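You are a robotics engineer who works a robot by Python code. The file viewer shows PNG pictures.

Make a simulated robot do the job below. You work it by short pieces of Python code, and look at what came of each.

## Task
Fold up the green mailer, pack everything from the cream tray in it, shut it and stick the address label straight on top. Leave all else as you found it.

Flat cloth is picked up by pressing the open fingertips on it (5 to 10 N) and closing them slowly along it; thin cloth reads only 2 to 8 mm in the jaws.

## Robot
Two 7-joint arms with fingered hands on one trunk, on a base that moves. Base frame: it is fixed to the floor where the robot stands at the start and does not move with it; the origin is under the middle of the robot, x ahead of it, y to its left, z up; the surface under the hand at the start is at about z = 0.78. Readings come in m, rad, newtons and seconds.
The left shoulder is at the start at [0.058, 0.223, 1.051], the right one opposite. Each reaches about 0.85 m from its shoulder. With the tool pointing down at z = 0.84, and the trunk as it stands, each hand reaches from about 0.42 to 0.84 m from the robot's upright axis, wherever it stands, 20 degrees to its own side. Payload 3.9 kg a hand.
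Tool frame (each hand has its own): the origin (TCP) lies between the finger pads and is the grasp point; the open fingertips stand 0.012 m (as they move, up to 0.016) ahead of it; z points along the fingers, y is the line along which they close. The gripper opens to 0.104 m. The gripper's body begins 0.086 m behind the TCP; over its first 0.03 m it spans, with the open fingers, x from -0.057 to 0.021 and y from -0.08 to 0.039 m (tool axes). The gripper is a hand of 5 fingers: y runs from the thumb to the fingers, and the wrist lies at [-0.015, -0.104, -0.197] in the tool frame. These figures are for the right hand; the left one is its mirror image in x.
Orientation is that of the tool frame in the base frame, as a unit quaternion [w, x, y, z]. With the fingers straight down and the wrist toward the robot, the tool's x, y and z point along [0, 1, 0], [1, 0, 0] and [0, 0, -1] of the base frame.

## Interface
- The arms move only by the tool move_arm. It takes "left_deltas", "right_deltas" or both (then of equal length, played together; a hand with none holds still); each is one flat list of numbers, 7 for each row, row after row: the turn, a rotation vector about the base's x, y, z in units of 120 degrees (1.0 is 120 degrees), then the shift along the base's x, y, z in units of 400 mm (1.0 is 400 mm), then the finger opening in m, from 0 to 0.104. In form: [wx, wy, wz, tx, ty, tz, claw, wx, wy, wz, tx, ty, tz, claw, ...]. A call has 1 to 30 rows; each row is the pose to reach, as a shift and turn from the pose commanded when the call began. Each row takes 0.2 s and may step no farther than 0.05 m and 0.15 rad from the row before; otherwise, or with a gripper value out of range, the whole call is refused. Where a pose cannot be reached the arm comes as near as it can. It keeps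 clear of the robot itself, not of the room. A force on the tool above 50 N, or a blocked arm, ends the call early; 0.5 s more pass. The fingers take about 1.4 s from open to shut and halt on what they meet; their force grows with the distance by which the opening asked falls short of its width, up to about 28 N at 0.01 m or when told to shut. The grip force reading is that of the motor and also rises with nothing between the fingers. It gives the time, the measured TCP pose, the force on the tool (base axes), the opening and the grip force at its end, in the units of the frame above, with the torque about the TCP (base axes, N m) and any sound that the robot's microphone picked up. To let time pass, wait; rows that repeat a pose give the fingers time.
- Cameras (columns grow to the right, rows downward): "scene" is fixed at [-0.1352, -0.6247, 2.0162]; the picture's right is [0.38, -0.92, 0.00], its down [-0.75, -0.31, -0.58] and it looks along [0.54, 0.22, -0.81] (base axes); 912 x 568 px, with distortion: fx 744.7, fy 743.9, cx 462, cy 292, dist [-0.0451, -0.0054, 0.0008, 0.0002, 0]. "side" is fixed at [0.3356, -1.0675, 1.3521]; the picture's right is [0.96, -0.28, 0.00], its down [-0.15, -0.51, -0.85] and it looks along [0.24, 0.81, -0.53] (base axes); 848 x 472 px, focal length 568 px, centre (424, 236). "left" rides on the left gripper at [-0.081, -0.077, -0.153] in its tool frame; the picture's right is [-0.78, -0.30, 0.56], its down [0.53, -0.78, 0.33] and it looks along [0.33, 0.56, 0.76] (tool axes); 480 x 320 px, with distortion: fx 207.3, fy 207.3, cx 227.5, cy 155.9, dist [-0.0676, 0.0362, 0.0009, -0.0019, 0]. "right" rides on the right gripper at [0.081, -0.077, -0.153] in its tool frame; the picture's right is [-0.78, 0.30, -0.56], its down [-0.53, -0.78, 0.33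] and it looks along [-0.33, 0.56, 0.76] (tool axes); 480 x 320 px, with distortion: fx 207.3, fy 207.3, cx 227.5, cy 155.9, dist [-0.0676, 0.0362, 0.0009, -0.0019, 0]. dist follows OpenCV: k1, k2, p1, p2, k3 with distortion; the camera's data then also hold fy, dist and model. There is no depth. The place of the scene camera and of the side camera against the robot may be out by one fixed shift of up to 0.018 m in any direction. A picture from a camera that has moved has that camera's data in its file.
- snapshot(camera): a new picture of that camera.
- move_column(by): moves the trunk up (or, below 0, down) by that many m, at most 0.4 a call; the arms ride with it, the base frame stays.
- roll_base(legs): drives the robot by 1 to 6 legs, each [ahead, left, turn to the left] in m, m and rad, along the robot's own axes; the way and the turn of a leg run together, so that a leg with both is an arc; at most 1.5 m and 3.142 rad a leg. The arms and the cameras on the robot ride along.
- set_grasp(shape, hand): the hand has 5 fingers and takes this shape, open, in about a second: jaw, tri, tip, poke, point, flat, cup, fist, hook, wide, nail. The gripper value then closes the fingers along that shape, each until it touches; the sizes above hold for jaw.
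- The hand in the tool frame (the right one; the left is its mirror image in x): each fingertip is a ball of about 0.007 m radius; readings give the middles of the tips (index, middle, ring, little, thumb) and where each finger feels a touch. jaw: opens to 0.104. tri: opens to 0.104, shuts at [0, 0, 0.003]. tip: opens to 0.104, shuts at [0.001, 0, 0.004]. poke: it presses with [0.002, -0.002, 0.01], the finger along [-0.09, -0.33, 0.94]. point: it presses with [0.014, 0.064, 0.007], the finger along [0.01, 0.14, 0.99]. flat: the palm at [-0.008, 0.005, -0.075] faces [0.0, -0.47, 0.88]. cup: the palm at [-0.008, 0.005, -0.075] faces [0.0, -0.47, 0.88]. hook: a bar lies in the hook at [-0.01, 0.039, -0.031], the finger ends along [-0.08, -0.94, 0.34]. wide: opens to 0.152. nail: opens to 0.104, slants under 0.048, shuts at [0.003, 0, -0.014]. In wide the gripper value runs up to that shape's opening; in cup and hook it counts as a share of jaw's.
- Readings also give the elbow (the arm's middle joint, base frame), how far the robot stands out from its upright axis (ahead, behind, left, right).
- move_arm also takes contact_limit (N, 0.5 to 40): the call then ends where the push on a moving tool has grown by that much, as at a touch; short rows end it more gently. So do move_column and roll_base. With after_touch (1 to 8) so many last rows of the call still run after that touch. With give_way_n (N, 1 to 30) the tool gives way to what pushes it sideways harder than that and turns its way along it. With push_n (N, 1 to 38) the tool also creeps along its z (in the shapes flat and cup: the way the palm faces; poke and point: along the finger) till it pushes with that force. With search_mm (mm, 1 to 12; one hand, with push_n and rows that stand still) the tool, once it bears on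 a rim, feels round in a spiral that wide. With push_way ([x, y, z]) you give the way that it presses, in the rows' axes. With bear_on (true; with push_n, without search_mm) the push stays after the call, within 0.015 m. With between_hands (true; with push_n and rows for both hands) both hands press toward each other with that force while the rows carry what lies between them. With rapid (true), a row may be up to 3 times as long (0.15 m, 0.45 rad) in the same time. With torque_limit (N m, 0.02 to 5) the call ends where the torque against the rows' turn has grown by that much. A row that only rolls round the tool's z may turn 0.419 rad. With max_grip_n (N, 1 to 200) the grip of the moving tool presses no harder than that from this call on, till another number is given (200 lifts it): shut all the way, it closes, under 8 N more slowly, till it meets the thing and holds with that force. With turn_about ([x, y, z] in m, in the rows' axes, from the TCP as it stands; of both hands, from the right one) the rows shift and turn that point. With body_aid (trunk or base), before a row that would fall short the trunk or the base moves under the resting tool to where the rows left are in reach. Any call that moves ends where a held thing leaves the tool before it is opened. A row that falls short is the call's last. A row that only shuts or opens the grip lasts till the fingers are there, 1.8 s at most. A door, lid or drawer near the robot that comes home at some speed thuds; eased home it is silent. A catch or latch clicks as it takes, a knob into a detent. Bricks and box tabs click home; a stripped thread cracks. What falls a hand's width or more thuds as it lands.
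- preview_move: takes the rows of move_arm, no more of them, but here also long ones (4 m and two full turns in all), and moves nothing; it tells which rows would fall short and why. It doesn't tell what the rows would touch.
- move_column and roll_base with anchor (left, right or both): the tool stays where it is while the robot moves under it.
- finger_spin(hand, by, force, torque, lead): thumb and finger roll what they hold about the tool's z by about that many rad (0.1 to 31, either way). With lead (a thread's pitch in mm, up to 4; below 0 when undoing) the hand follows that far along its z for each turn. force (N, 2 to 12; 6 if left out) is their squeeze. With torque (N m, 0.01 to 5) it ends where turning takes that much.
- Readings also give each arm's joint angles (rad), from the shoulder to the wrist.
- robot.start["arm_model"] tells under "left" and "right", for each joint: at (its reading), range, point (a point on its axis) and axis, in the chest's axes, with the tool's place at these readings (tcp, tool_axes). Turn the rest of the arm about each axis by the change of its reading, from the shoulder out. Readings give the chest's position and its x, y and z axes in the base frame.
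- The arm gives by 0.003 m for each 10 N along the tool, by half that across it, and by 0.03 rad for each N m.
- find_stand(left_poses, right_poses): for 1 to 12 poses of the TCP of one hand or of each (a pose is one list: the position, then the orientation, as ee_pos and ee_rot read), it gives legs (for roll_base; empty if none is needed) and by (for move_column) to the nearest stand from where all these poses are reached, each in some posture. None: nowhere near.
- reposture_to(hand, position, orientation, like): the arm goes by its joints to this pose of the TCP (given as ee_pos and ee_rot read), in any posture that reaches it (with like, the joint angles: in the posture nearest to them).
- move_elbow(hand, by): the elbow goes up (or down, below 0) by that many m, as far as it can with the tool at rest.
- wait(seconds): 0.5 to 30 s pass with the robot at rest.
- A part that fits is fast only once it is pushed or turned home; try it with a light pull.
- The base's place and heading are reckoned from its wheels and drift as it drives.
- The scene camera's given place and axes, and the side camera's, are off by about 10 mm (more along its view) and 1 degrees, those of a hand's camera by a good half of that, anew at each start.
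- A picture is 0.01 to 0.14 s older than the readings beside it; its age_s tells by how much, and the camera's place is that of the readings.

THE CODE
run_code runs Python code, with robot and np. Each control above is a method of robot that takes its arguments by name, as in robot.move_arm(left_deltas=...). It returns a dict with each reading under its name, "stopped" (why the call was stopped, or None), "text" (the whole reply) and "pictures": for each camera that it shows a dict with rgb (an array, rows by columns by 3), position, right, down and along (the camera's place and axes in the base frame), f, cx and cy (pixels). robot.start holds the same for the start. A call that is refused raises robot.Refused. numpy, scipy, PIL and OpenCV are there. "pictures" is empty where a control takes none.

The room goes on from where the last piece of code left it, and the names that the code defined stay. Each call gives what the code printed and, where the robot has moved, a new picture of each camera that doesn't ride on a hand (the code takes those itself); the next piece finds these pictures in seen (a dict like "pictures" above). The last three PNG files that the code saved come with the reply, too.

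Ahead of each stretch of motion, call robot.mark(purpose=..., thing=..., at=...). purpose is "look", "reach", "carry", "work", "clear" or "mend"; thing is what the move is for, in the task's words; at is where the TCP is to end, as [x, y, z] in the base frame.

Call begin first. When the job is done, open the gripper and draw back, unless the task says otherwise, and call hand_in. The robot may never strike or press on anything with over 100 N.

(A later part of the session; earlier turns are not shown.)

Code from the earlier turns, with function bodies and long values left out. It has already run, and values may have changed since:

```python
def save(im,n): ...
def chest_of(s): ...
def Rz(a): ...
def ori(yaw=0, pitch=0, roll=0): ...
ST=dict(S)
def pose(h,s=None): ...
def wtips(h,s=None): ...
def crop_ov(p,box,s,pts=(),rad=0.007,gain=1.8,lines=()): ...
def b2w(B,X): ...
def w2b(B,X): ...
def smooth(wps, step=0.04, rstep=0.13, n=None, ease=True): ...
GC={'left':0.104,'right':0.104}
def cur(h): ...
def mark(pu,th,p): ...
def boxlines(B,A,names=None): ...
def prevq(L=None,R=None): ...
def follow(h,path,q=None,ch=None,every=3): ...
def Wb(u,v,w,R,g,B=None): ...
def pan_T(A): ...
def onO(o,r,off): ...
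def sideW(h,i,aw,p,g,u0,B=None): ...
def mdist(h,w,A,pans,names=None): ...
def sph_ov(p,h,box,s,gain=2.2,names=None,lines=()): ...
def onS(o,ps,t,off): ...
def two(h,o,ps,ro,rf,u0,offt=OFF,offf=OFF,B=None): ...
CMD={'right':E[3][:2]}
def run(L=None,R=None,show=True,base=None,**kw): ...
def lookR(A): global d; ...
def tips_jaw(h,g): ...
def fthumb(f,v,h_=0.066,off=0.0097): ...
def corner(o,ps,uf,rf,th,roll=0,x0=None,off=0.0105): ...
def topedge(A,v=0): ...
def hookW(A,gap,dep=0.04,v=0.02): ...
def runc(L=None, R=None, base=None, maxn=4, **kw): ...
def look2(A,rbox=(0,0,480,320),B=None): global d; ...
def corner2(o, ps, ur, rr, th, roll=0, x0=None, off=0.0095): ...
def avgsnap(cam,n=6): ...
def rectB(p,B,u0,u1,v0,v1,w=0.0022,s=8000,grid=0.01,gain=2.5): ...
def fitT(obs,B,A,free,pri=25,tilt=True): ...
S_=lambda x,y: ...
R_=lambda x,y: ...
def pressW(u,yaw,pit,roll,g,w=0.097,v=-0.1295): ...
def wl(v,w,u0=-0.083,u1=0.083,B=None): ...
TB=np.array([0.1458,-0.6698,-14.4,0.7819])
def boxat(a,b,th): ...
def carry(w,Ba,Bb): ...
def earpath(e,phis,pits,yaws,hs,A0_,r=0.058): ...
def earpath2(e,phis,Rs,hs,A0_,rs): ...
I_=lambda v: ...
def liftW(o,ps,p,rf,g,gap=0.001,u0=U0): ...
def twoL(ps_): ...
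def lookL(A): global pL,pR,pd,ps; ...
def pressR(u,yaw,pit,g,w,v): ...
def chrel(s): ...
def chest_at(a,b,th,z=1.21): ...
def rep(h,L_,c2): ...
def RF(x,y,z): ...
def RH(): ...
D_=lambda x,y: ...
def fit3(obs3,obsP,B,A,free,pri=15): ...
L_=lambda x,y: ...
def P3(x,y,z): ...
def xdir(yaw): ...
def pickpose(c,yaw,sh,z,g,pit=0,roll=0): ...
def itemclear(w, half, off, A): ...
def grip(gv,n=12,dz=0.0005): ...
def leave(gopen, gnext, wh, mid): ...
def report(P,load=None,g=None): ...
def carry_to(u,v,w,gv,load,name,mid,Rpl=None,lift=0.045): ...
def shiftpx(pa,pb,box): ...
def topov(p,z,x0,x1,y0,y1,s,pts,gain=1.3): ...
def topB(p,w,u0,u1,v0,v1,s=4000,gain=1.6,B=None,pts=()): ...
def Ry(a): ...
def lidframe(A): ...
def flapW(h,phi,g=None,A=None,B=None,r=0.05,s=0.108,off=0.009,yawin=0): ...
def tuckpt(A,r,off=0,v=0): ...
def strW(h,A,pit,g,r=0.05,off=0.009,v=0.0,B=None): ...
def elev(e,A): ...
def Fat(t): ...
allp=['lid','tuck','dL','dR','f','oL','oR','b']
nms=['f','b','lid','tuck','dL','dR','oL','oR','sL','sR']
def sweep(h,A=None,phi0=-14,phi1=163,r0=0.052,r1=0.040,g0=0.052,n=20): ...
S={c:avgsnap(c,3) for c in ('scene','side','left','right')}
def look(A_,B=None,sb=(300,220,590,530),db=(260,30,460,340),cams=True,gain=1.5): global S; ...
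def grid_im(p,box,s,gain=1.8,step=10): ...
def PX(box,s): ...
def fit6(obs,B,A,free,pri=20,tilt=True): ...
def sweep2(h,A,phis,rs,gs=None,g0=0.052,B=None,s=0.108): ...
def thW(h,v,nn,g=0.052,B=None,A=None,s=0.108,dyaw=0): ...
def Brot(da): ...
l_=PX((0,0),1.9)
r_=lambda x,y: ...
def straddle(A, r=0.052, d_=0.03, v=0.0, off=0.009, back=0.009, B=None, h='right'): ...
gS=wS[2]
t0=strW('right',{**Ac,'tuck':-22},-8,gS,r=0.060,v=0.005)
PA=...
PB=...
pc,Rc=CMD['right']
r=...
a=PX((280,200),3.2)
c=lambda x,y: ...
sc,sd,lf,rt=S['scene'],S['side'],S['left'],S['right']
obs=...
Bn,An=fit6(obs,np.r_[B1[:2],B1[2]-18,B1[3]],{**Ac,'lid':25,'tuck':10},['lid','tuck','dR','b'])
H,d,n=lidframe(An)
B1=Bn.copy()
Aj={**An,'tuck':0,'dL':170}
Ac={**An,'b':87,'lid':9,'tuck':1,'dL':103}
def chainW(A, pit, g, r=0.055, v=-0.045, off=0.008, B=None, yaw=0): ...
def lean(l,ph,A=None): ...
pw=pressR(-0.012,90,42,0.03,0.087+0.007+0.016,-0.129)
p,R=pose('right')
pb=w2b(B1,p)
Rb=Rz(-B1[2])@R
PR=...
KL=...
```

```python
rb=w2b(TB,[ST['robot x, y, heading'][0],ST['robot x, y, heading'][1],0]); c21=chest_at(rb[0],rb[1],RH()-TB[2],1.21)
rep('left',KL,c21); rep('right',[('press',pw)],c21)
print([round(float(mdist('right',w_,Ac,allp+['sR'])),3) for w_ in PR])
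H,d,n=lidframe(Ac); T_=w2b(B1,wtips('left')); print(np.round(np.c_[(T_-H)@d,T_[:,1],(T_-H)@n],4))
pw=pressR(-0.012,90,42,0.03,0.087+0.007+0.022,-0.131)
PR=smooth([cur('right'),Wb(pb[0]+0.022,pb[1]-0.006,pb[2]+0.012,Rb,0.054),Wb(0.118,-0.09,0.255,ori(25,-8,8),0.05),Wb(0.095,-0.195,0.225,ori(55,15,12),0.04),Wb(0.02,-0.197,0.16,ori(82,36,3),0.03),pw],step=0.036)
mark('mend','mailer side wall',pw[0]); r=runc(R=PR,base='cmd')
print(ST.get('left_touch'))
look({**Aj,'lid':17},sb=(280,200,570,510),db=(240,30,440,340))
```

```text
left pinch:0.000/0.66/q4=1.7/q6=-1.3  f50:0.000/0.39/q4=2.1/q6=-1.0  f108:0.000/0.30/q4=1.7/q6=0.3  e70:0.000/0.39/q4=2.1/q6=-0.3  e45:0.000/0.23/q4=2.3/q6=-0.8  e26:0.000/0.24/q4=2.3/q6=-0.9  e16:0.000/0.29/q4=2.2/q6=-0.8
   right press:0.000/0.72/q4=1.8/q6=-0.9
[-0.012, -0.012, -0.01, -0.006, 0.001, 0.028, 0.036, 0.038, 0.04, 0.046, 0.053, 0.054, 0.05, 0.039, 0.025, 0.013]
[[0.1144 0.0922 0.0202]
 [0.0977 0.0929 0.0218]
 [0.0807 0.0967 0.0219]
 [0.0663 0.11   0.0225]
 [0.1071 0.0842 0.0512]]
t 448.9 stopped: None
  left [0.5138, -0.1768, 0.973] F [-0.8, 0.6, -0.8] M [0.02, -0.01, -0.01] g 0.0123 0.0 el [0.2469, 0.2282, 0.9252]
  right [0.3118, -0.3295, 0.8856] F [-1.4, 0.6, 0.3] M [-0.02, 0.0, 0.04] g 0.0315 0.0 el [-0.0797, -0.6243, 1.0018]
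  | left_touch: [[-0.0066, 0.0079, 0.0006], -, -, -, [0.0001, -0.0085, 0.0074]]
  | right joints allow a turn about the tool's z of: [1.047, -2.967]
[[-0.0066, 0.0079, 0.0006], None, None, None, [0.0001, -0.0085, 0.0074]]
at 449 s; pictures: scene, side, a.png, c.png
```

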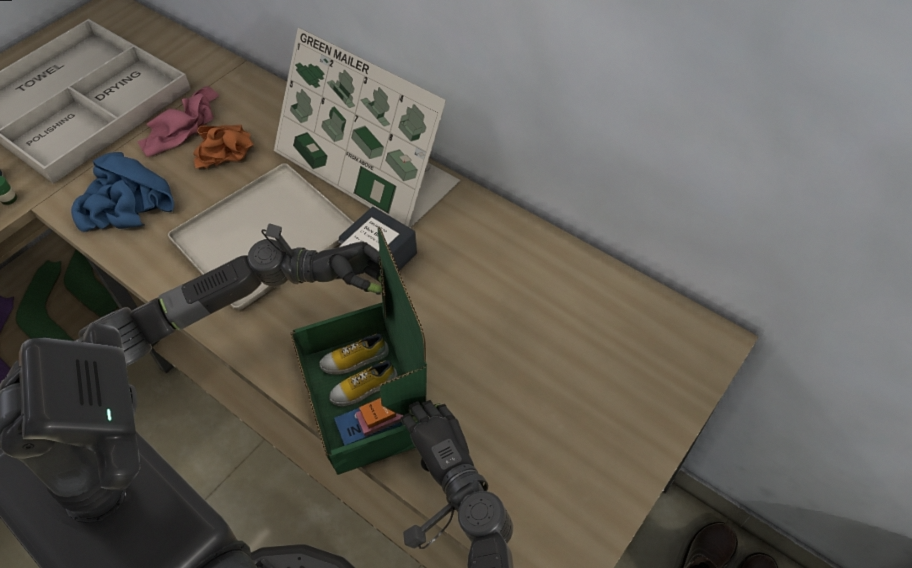

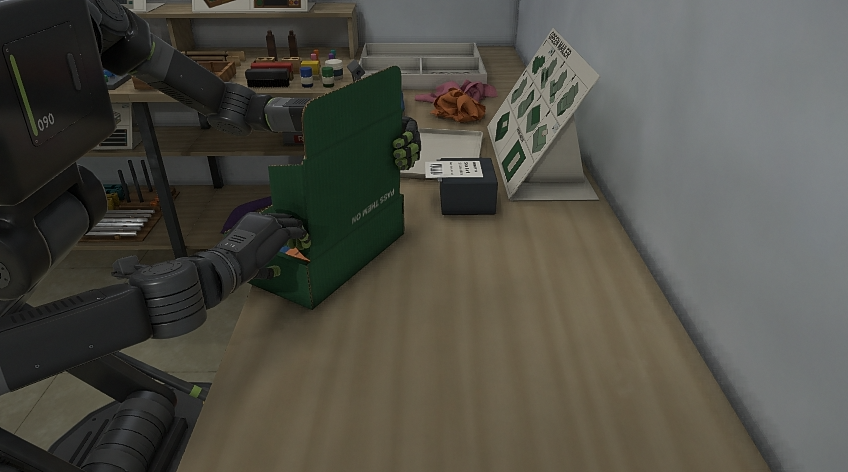

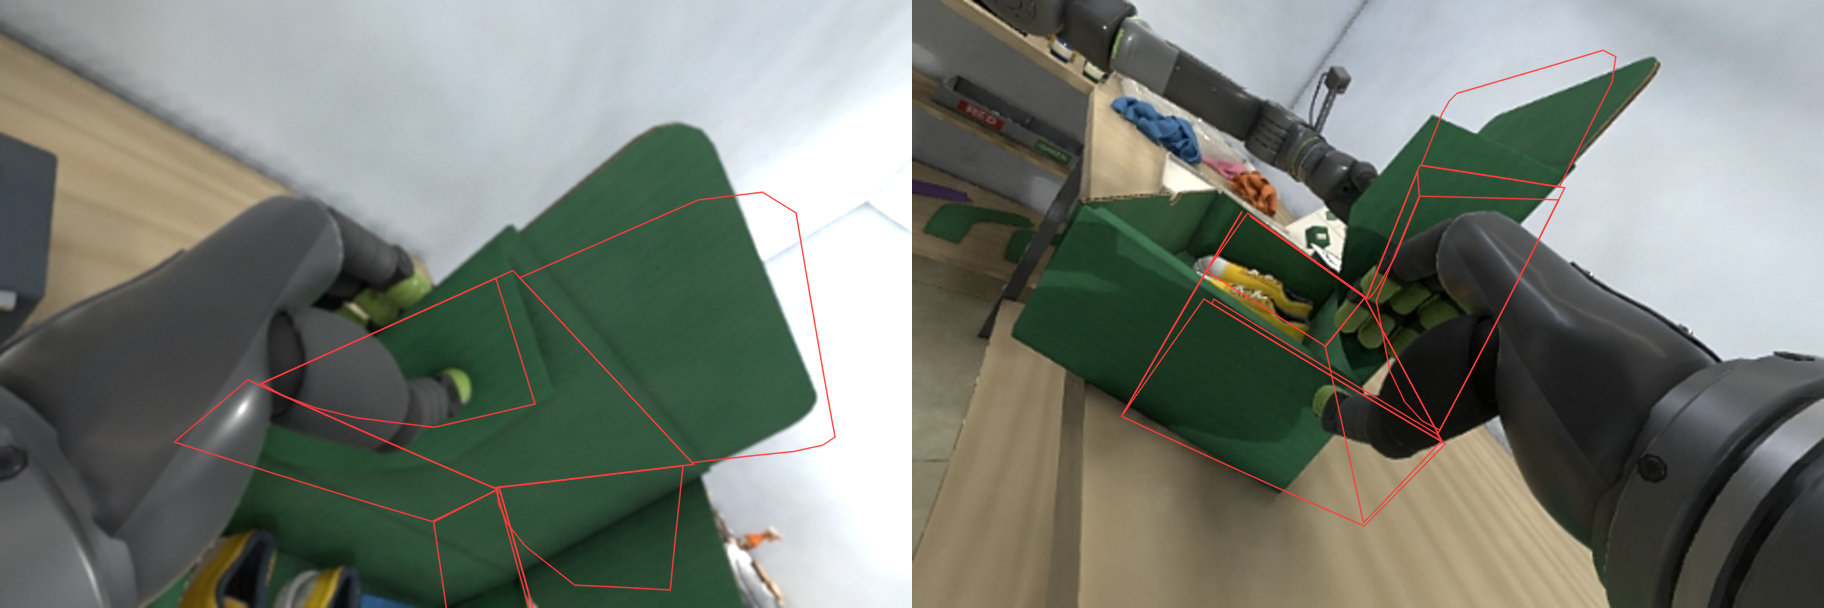

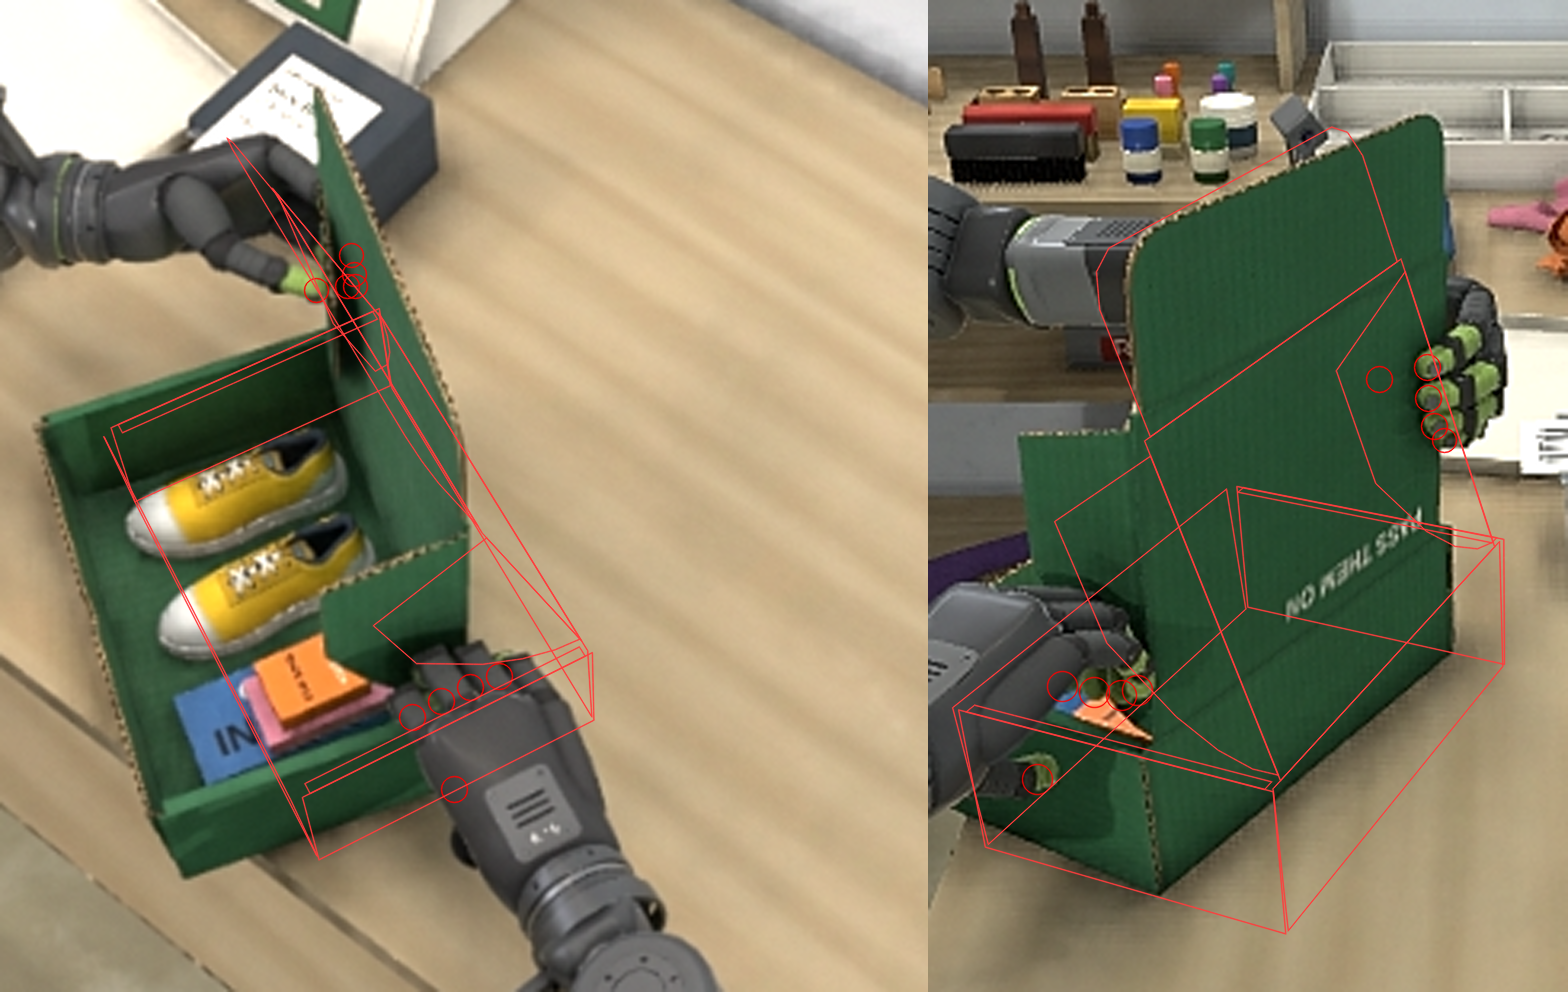

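```python
sc,sd,lf,rt=S['scene'],S['side'],S['left'],S['right']
obs=[(sc,(-.170,.1305),a(39,430)),(sc,(-.088,-.133,0),a(184,877)),(sc,(-.170,-.1305),a(150,817)),(sc,(.308,-.198),a(320,594)),(sc,(.416,.105),a(316,88)),(sc,(.341,-.1234),a(468,533)),
 (sd,(.088,-.133,0),c(1159,894)),(sd,(.088,.133,0),c(1454,652)),(sd,(.088,.132,.086),c(1452,526)),(sd,(.341,-.1234),c(1133,416)),(sd,(.308,-.198),c(1019,437)),
 (lf,(.341,.1234),l_(514,226)),(lf,(.341,-.1234),l_(712,470)),(rt,(-.088,-.133,0),r_(1012,334)),(rt,(.088,-.133,0),r_(1280,491)),(rt,(-.170,-.1305),r_(1080,199)),(rt,(.308,-.198),r_(1432,116))]
Bn,An=fit6(obs,np.r_[B1[:2]+[-0.04,0.02],B1[2]-9,B1[3]],{**Ac,'lid':5,'dL':165},['lid','tuck','dR','b','f'])
H,d,n=lidframe(An)
T_=w2b(Bn,wtips('left')); print(np.round(np.c_[(T_-H)@d,T_[:,1],(T_-H)@n],4)); print(np.round(w2b(Bn,wtips('right')),4))
print(np.round(w2b(TB,b2w(Bn,[[-.088,.133,0],[-.088,-.133,0],[.088,.133,0],[.088,-.133,0]])),3))
save(np.hstack([crop_ov(sc,(280,200,570,510),3.2,lines=boxlines(Bn,An,nms)),crop_ov(sd,(240,30,440,340),3.2,lines=boxlines(Bn,An,nms))]),'a.png')
save(crop_ov(rt,(0,0,480,320),2.5,lines=boxlines(Bn,An,nms),gain=1.5),'b.png')
```

```text
B [  0.3859  -0.1788 -46.7544   0.7819] T [0.11  0.535] -32.4 tilt [-0.1 -0.6] dz 0.0005 {'lid': -2.4, 'tuck': 2.4, 'dR': 95.8, 'b': 89.1, 'f': 86.1} res [0.6 1.4 0.3 0.3 1.6 1.4 0.9 0.6 0.7 1.7 0.5 2.1 0.8 0.9 0.6 0.8 1.2]
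[[ 0.1155  0.0961 -0.0047]
 [ 0.0979  0.0963 -0.0056]
 [ 0.0807  0.1005 -0.0072]
 [ 0.0667  0.113  -0.0055]
 [ 0.1059  0.0861  0.0186]]
[[ 0.0507 -0.1396  0.115 ]
 [ 0.0679 -0.1365  0.1155]
 [ 0.0841 -0.1361  0.1192]
 [ 0.0992 -0.1408  0.1296]
 [ 0.061  -0.1724  0.0858]]
[[ 0.107  0.695  0.   ]
 [-0.035  0.47   0.   ]
 [ 0.256  0.601  0.   ]
 [ 0.114  0.376  0.   ]]
at 449 s; pictures: a.png, b.png
```

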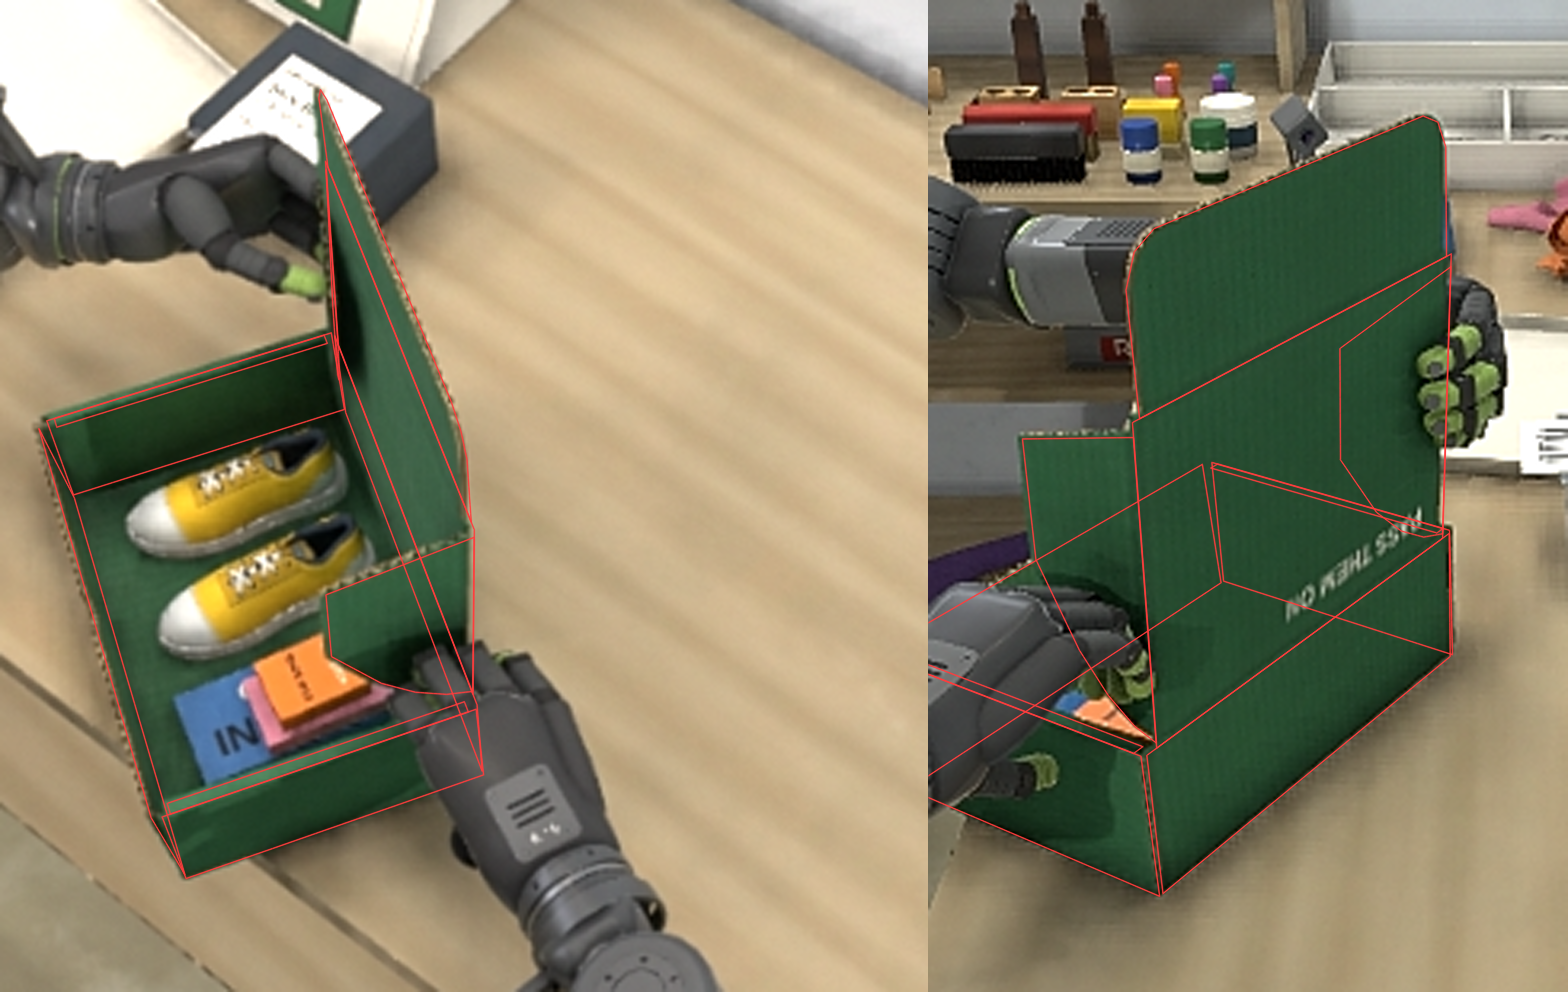

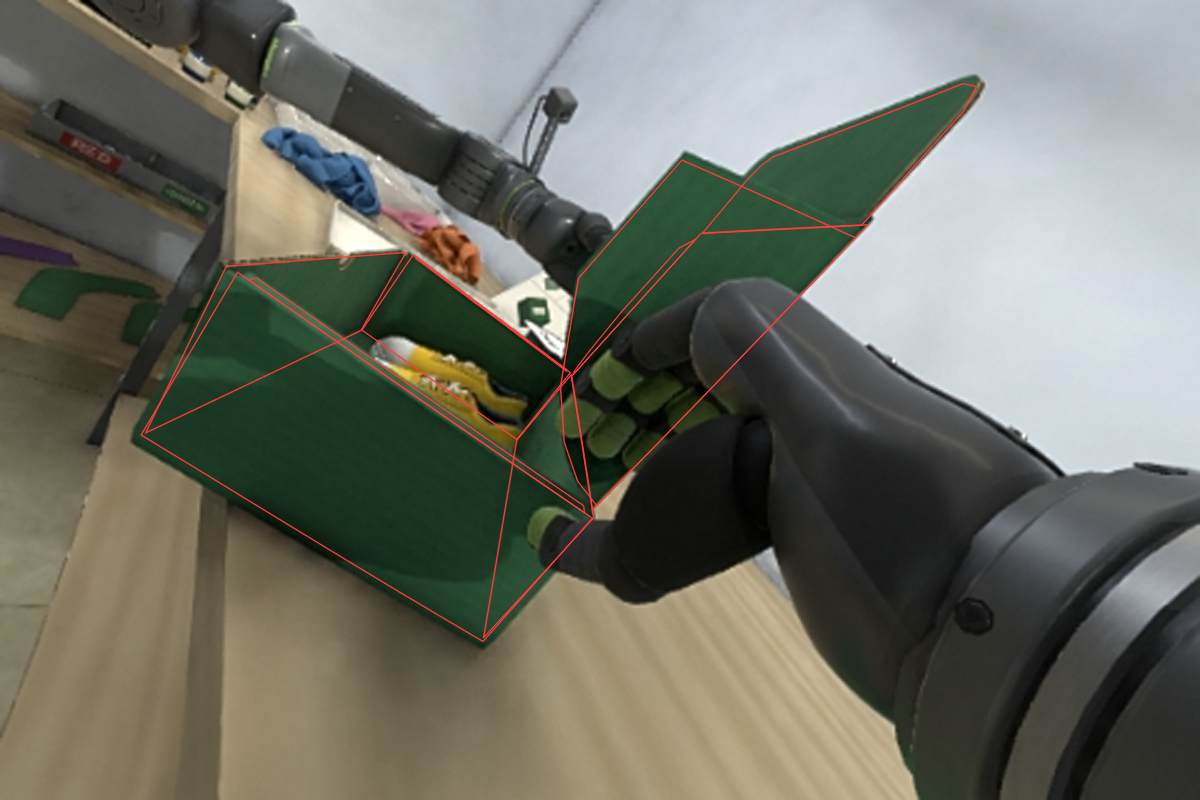

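```python
B1=Bn.copy(); Ac={**An,'dL':168}
Bt=boxat(0.19,0.495,-14)
wp=Wb(-0.052,-0.1275,0.070,ori(90,18,0),0.036)
PR=smooth([cur('right'),Wb(0.01,-0.158,0.108,ori(94,35,0),0.036),Wb(-0.045,-0.138,0.108,ori(90,22,0),0.036),Wb(-0.052,-0.130,0.09,ori(90,18,0),0.036),wp],step=0.028)
print([round(float(mdist('right',w_,Ac,allp+['sR','iR'])),3) for w_ in PR])
def Bmix(t): return np.r_[B1[:3]*(1-t)+Bt[:3]*t,B1[3]]
ts=0.7*np.arange(1,11)/10+0.3*(0.5-0.5*np.cos(np.pi*np.arange(1,11)/10))
pl,Rl=pose('left'); plb=w2b(B1,pl)
MR=[carry((wp[0],wp[1],0.0),B1,Bmix(t)) for t in ts]; ML=[(b2w(Bmix(t),plb),Rl,GC['left']) for t in ts]
pv=prevq(R=PR+MR,L=[cur('left')]*len(PR)+ML); print(pv)
if 'every row' in pv:
    mark('mend','mailer',wp[0]); r=runc(R=PR,base='cmd')
    print(ST.get('right_touch'))
    look(Ac,sb=(260,200,550,510),db=(220,30,420,340))
```

```text
[0.01, 0.01, 0.008, 0.009, 0.014, 0.012]
every row is in reach
t 451.6 stopped: None
  left [0.5147, -0.1764, 0.973] F [-1.1, 1.2, 0.2] M [0.01, 0.02, -0.04] g 0.0104 0.0 el [0.2497, 0.2286, 0.9268]
  right [0.2569, -0.2288, 0.8496] F [-0.1, -0.3, 0.0] M [0.01, 0.0, -0.03] g 0.0365 0.0 el [0.1292, -0.5729, 1.2121]
  | left_touch: [[-0.0075, 0.0069, 0.0009], -, -, -, [0.0006, -0.0077, 0.0067]]
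  | right joints allow a turn about the tool's z of: [0.175, -5.061]
[None, None, None, None, [0.002, -0.0376, 0.0114]]
at 452 s; pictures: scene, side, a.png, c.png
```

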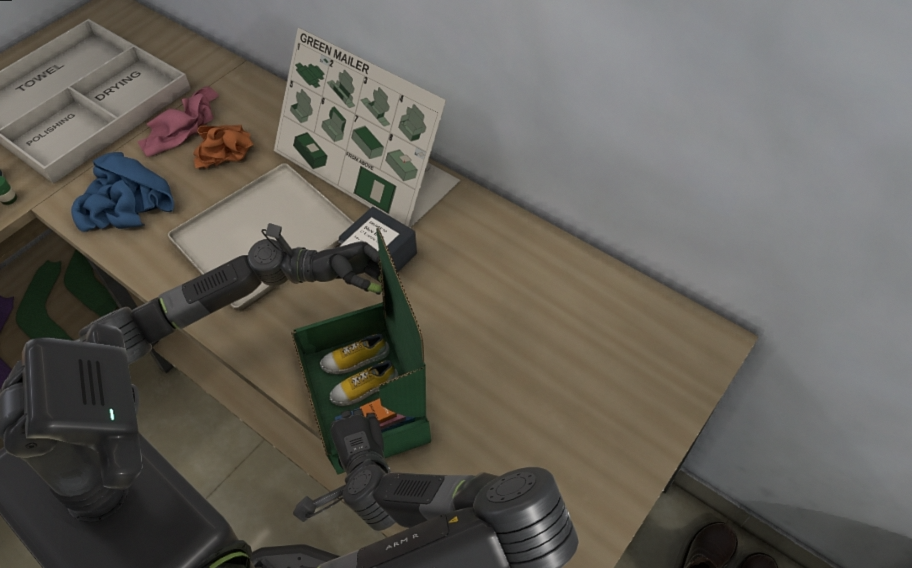

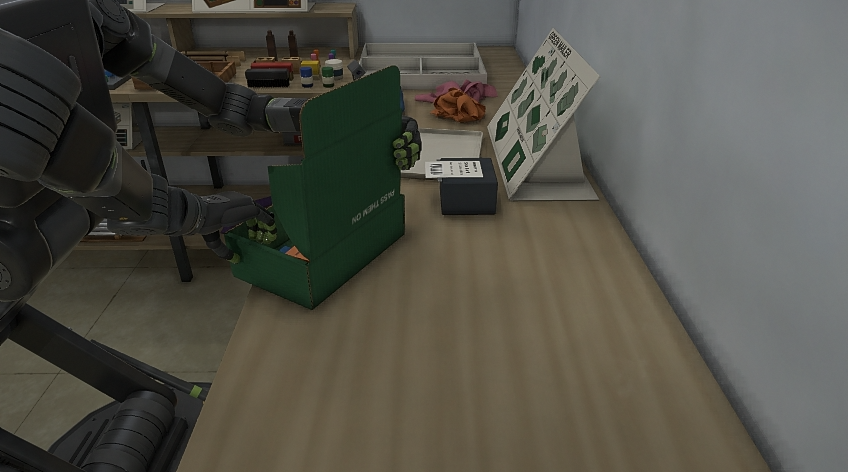

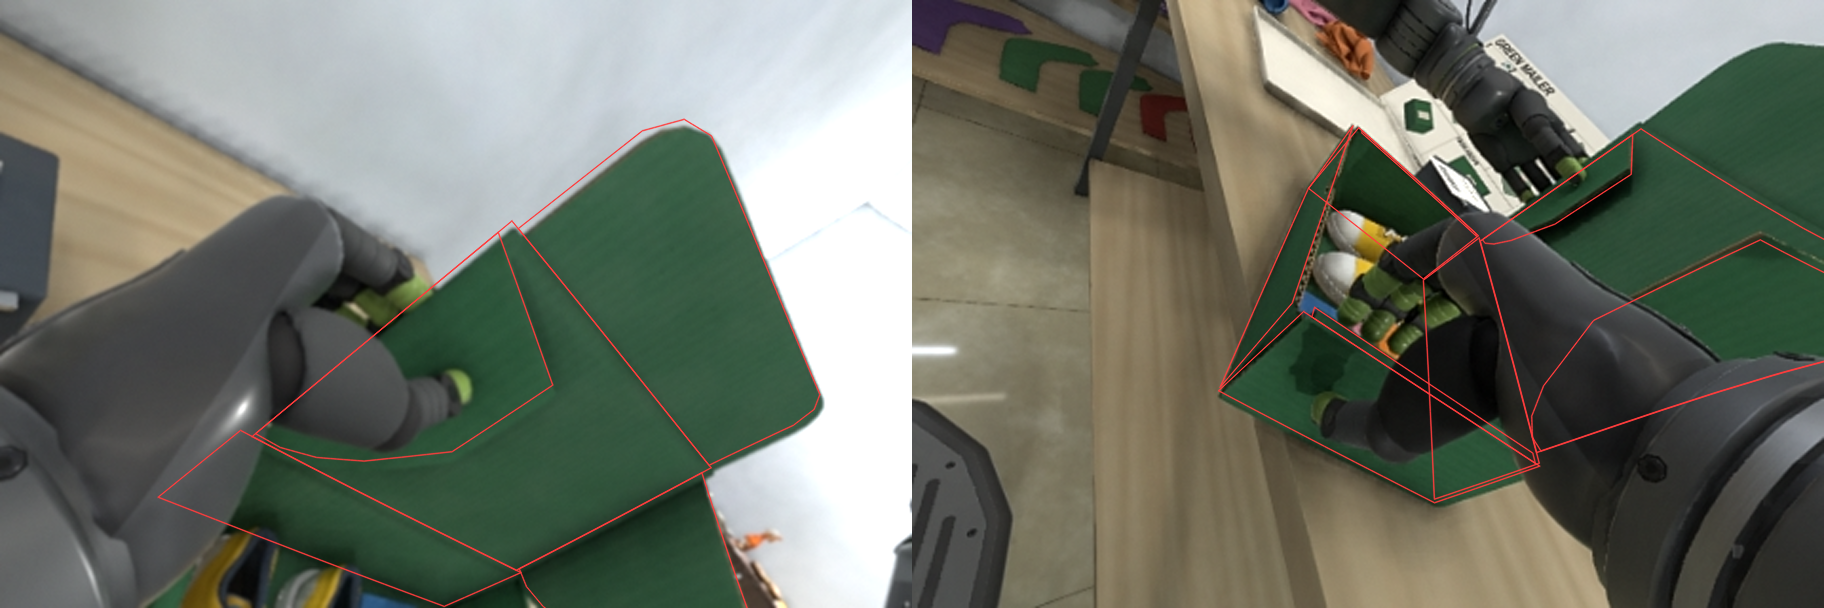

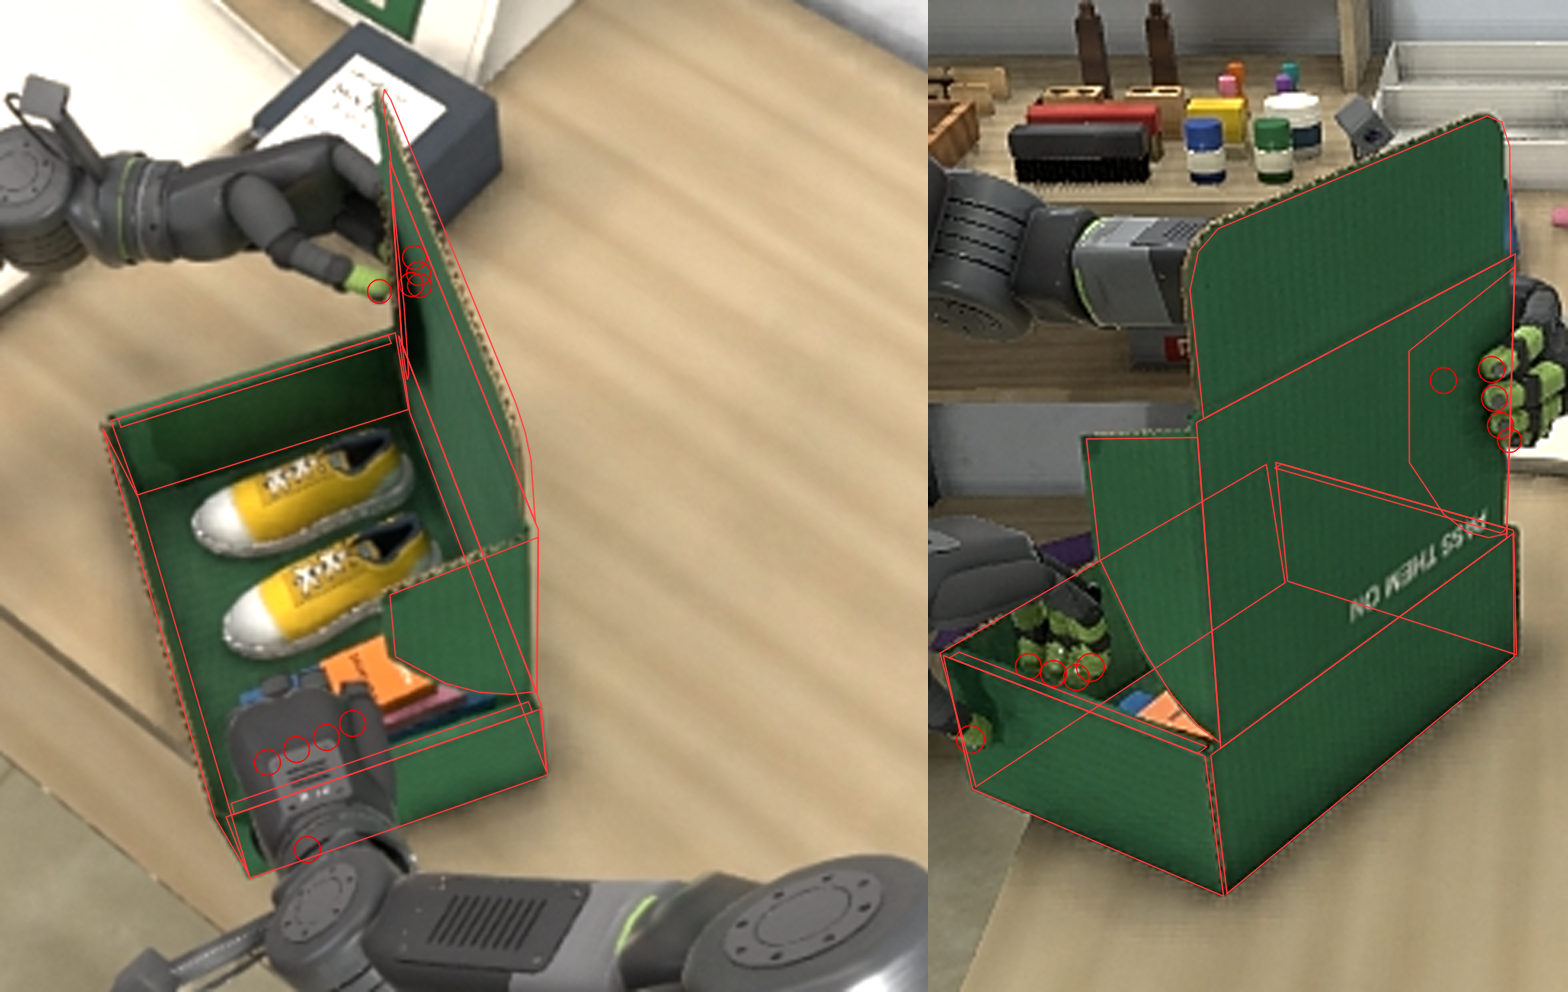

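```python
mark('mend','mailer',MR[-1][0])
r=run(R=[(wp[0],wp[1],0.0)],base='cmd',max_grip_n=10)
print(ST['right_fingertips'])
if not r['stopped'] and ST['right_grasp_force']>5:
    CMD['left']=None
    r=runc(L=ML,R=MR,base=('right',))
look(Ac,B=Bt,sb=(280,200,570,510),db=(250,30,450,340))
```

```text
t 453.4 stopped: None
  left [0.5145, -0.1763, 0.973] F [-1.1, -0.2, 1.0] M [-0.01, -0.02, -0.04] g 0.0105 0.1 el [0.2497, 0.2286, 0.9268]
  right [0.2567, -0.229, 0.8497] F [0.5, 0.7, 0.2] M [-0.01, -0.02, 0.05] g 0.0054 6.5 el [0.1242, -0.5713, 1.2091]
  | left_touch: [[-0.0082, 0.0066, 0.0019], -, -, -, [0.0006, -0.0072, 0.0066]]
  | right_touch: [[0.0059, -0.001, 0.0019], [-0.0111, -0.0011, 0.0035], [-0.028, 0.0015, -0.0011], -, [0.0001, -0.0121, 0.0053]]
  | right joints allow a turn about the tool's z of: [0.175, -5.061]
[[0.0057, 0.0051, 0.0044], [-0.0107, 0.0051, 0.0044], [-0.0282, 0.0063, -0.0008], [-0.0428, 0.0093, -0.0123], [0.0005, -0.02, 0.0026]]
t 455.9 stopped: None
  left [0.573, -0.1952, 0.9734] F [-0.1, 0.0, -0.1] M [0.0, -0.02, -0.03] g 0.0088 0.1 el [0.2825, 0.1742, 0.9393]
  right [0.3462, -0.3266, 0.8516] F [-0.3, -0.5, -1.3] M [-0.06, 0.03, 0.1] g 0.0033 9.8 el [0.0538, -0.627, 1.1351]
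  | left_touch: [[-0.0068, 0.0077, 0.004], [0.011, 0.0055, 0.0031], -, -, [0.0005, -0.0068, 0.0057]]
  | right_touch: [[0.0069, 0.0003, 0.0022], [-0.0105, -0.0011, 0.0032], [-0.0275, -0.0002, -0.0021], [-0.0417, 0.0047, -0.0134], [0.0001, -0.0105, 0.0052]]
  | left joints allow a turn about the tool's z of: [0.873, -1.92]
  | right joints allow a turn about the tool's z of: [0.698, -2.793]
at 456 s; pictures: scene, side, a.png, c.png
```

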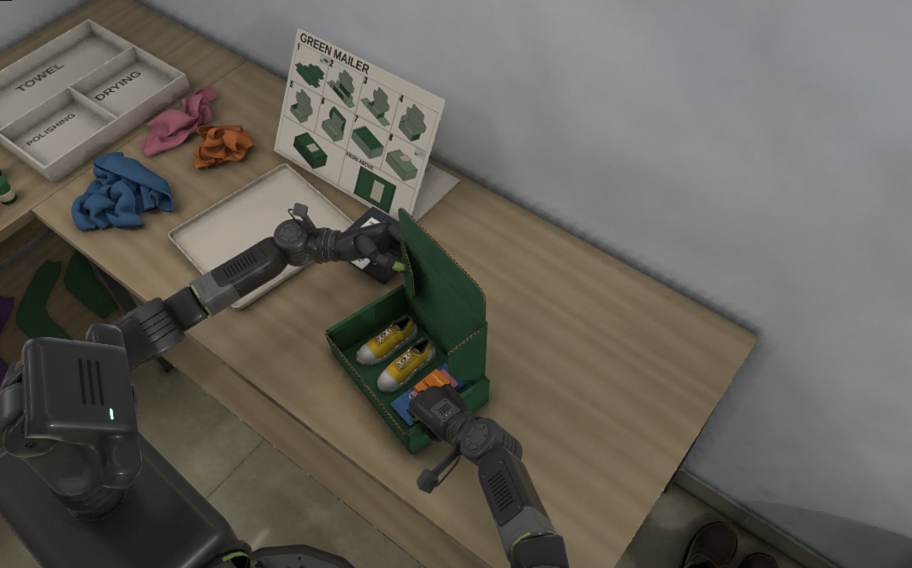

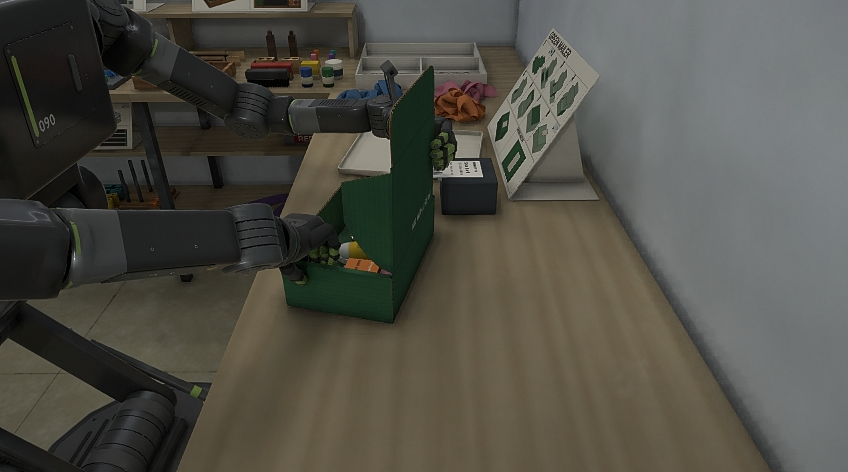

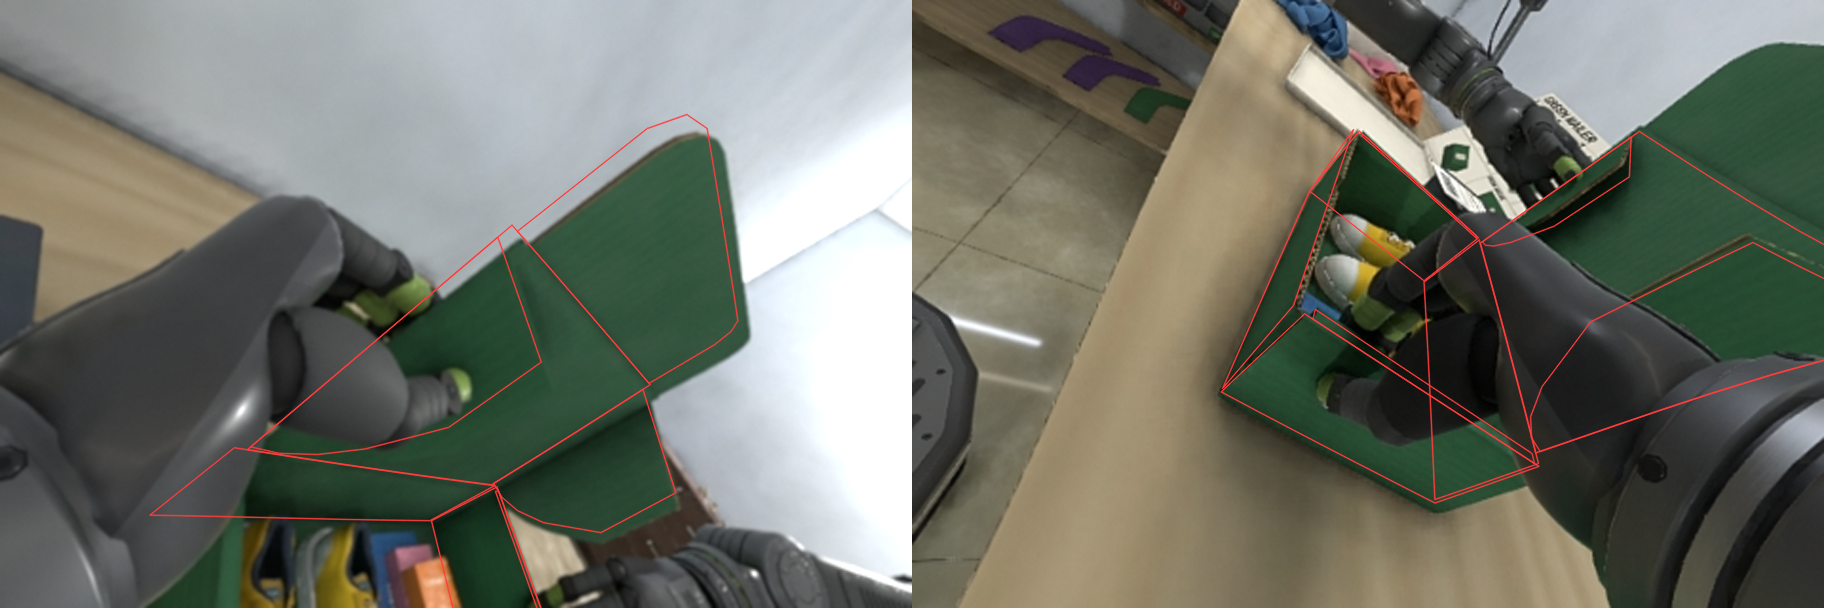

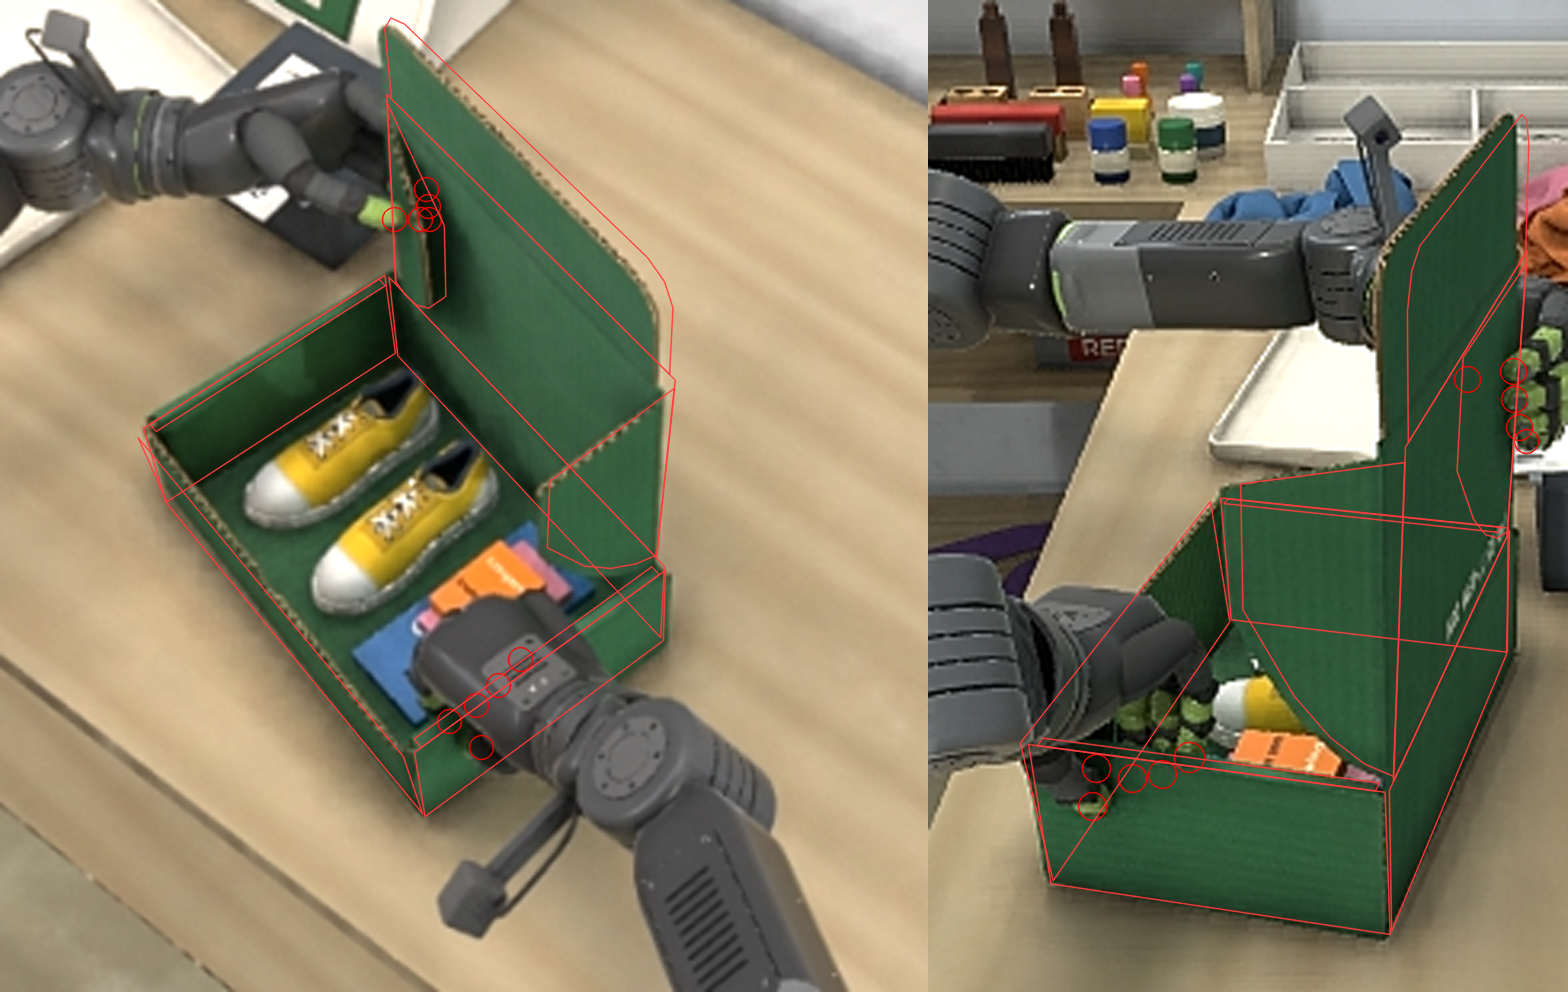

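```python
a=PX((280,200),3.2); c=lambda x,y:PX((250,30),3.2)(x-928,y); sc,sd,lf,rt=S['scene'],S['side'],S['left'],S['right']
obs=[(sc,(-.170,.1305),a(146,432)),(sc,(-.088,-.133,0),a(425,816)),(sc,(-.170,-.1305),a(402,757)),(sc,(.308,-.198),a(540,489)),(sc,(.341,-.1234),a(660,389)),(sc,(.088,-.133,0),a(668,645)),(sc,(.088,.132,.086),a(386,275)),
 (sd,(.088,-.133,0),c(1389,938)),(sd,(-.088,-.133,0),c(1050,885)),(sd,(.088,.133,0),c(1514,654)),(sd,(.088,.132,.086),c(1516,530)),(sd,(.341,-.1234),c(1379,440)),(sd,(.308,-.198),c(1224,487)),(sd,(.416,.105),c(1508,116)),
 (lf,(.341,.1234),l_(520,240)),(lf,(.341,-.1234),l_(652,396)),(rt,(-.088,-.133,0),r_(1220,394)),(rt,(.088,-.133,0),r_(1438,513)),(rt,(.308,-.198),r_(1750,236))]
Bn,An=fit6(obs,Bt,Ac,['lid','tuck','dR','b','f'])
p,R=pose('right'); tc=ST['right_touch']; print('wall faces',np.round(w2b(Bn,p+np.array([t for t in tc if t is not None])@R.T),4))
B1=Bn.copy(); Ac={**An,'dL':103}
def pinchW(A,lead,r=0.052,v=-0.04,g=0.0):
    T=pan_T(A)['tuck']; tl=np.degrees(np.arctan2(-T[0,0],T[2,0])); R=ori(0,tl+lead,0)
    return Wb(*(tuckpt(A,r,0,v)-R@[0,-0.002,0.003]),R,g)
KL=[('pinch',pinchW(lean(1,1),4)),('f20',pinchW(lean(1,20),22)),('f60',pinchW(lean(-3,60),5)),('f108',pinchW(lean(-6,108),-15))]
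for e,ph in ((55,40),(48,104),(26,104),(17,99)): KL.append((f'e{e}',straddle(lean(90-e,ph),v=-0.03,h='left')[0]))
KL.append(('shut',Wb(-0.065,-0.02,0.095,ori(0,25,0),0.03)))
for k,w_ in KL: print(k,np.round(w2b(B1,w_[0]),3),round(w_[2],3),'wrist',np.round(w2b(np.r_[ST['robot x, y, heading'][:2],RH(),0],w_[0]+w_[1]@[0.015,-0.104,-0.197]),3))
rep('left',KL,chest_of(ST))
```

```text
B [  0.4537  -0.2403 -29.1459   0.7819] T [0.191 0.493] -14.7 tilt [-0.5 -0.1] dz 0.0004 {'lid': -2.7, 'tuck': 1.5, 'dR': 94.1, 'b': 91.3, 'f': 86.4} res [1.1 1.1 0.9 1.6 0.7 0.8 2.3 0.5 1.  0.8 0.6 1.2 1.2 0.5 1.1 2.  0.5 1.1
 1.3]
wall faces [[-0.0588 -0.1268  0.0677]
 [-0.0414 -0.1275  0.0663]
 [-0.0243 -0.128   0.0715]
 [-0.0101 -0.1266  0.0837]
 [-0.0518 -0.1361  0.0615]]
pinch [ 0.082 -0.04   0.308] 0.0 wrist [0.471 0.009 1.274]
f20 [ 0.063 -0.04   0.304] 0.0 wrist [0.368 0.031 1.16 ]
f60 [ 0.048 -0.04   0.284] 0.0 wrist [0.342 0.036 1.066]
f108 [ 0.049 -0.04   0.243] 0.0 wrist [0.362 0.032 0.931]
e55 [-0.022 -0.03   0.225] 0.069 wrist [0.501 0.013 1.23 ]
e48 [-0.033 -0.03   0.184] 0.052 wrist [0.323 0.051 1.119]
e26 [-0.062 -0.03   0.133] 0.052 wrist [0.25  0.066 0.995]
e17 [-0.07 -0.03  0.11] 0.054 wrist [0.236 0.069 0.952]
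shut [-0.065 -0.02   0.095] 0.03 wrist [0.279 0.07  1.011]
   left pinch:0.000/0.61/q4=1.4/q6=-1.4  f20:0.000/0.57/q4=1.9/q6=-1.4  f60:0.000/0.50/q4=2.0/q6=-1.0  f108:0.000/0.12/q4=1.7/q6=0.2  e55:0.000/0.46/q4=1.3/q6=-1.5  e48:0.000/0.38/q4=2.1/q6=-1.6  e26:0.000/0.27/q4=2.2/q6=-1.2  e17:0.000/0.32/q4=2.2/q6=-1.0  shut:0.000/0.31/q4=2.2/q6=-1.4
at 456 s; pictures: none, as the robot has not moved
```

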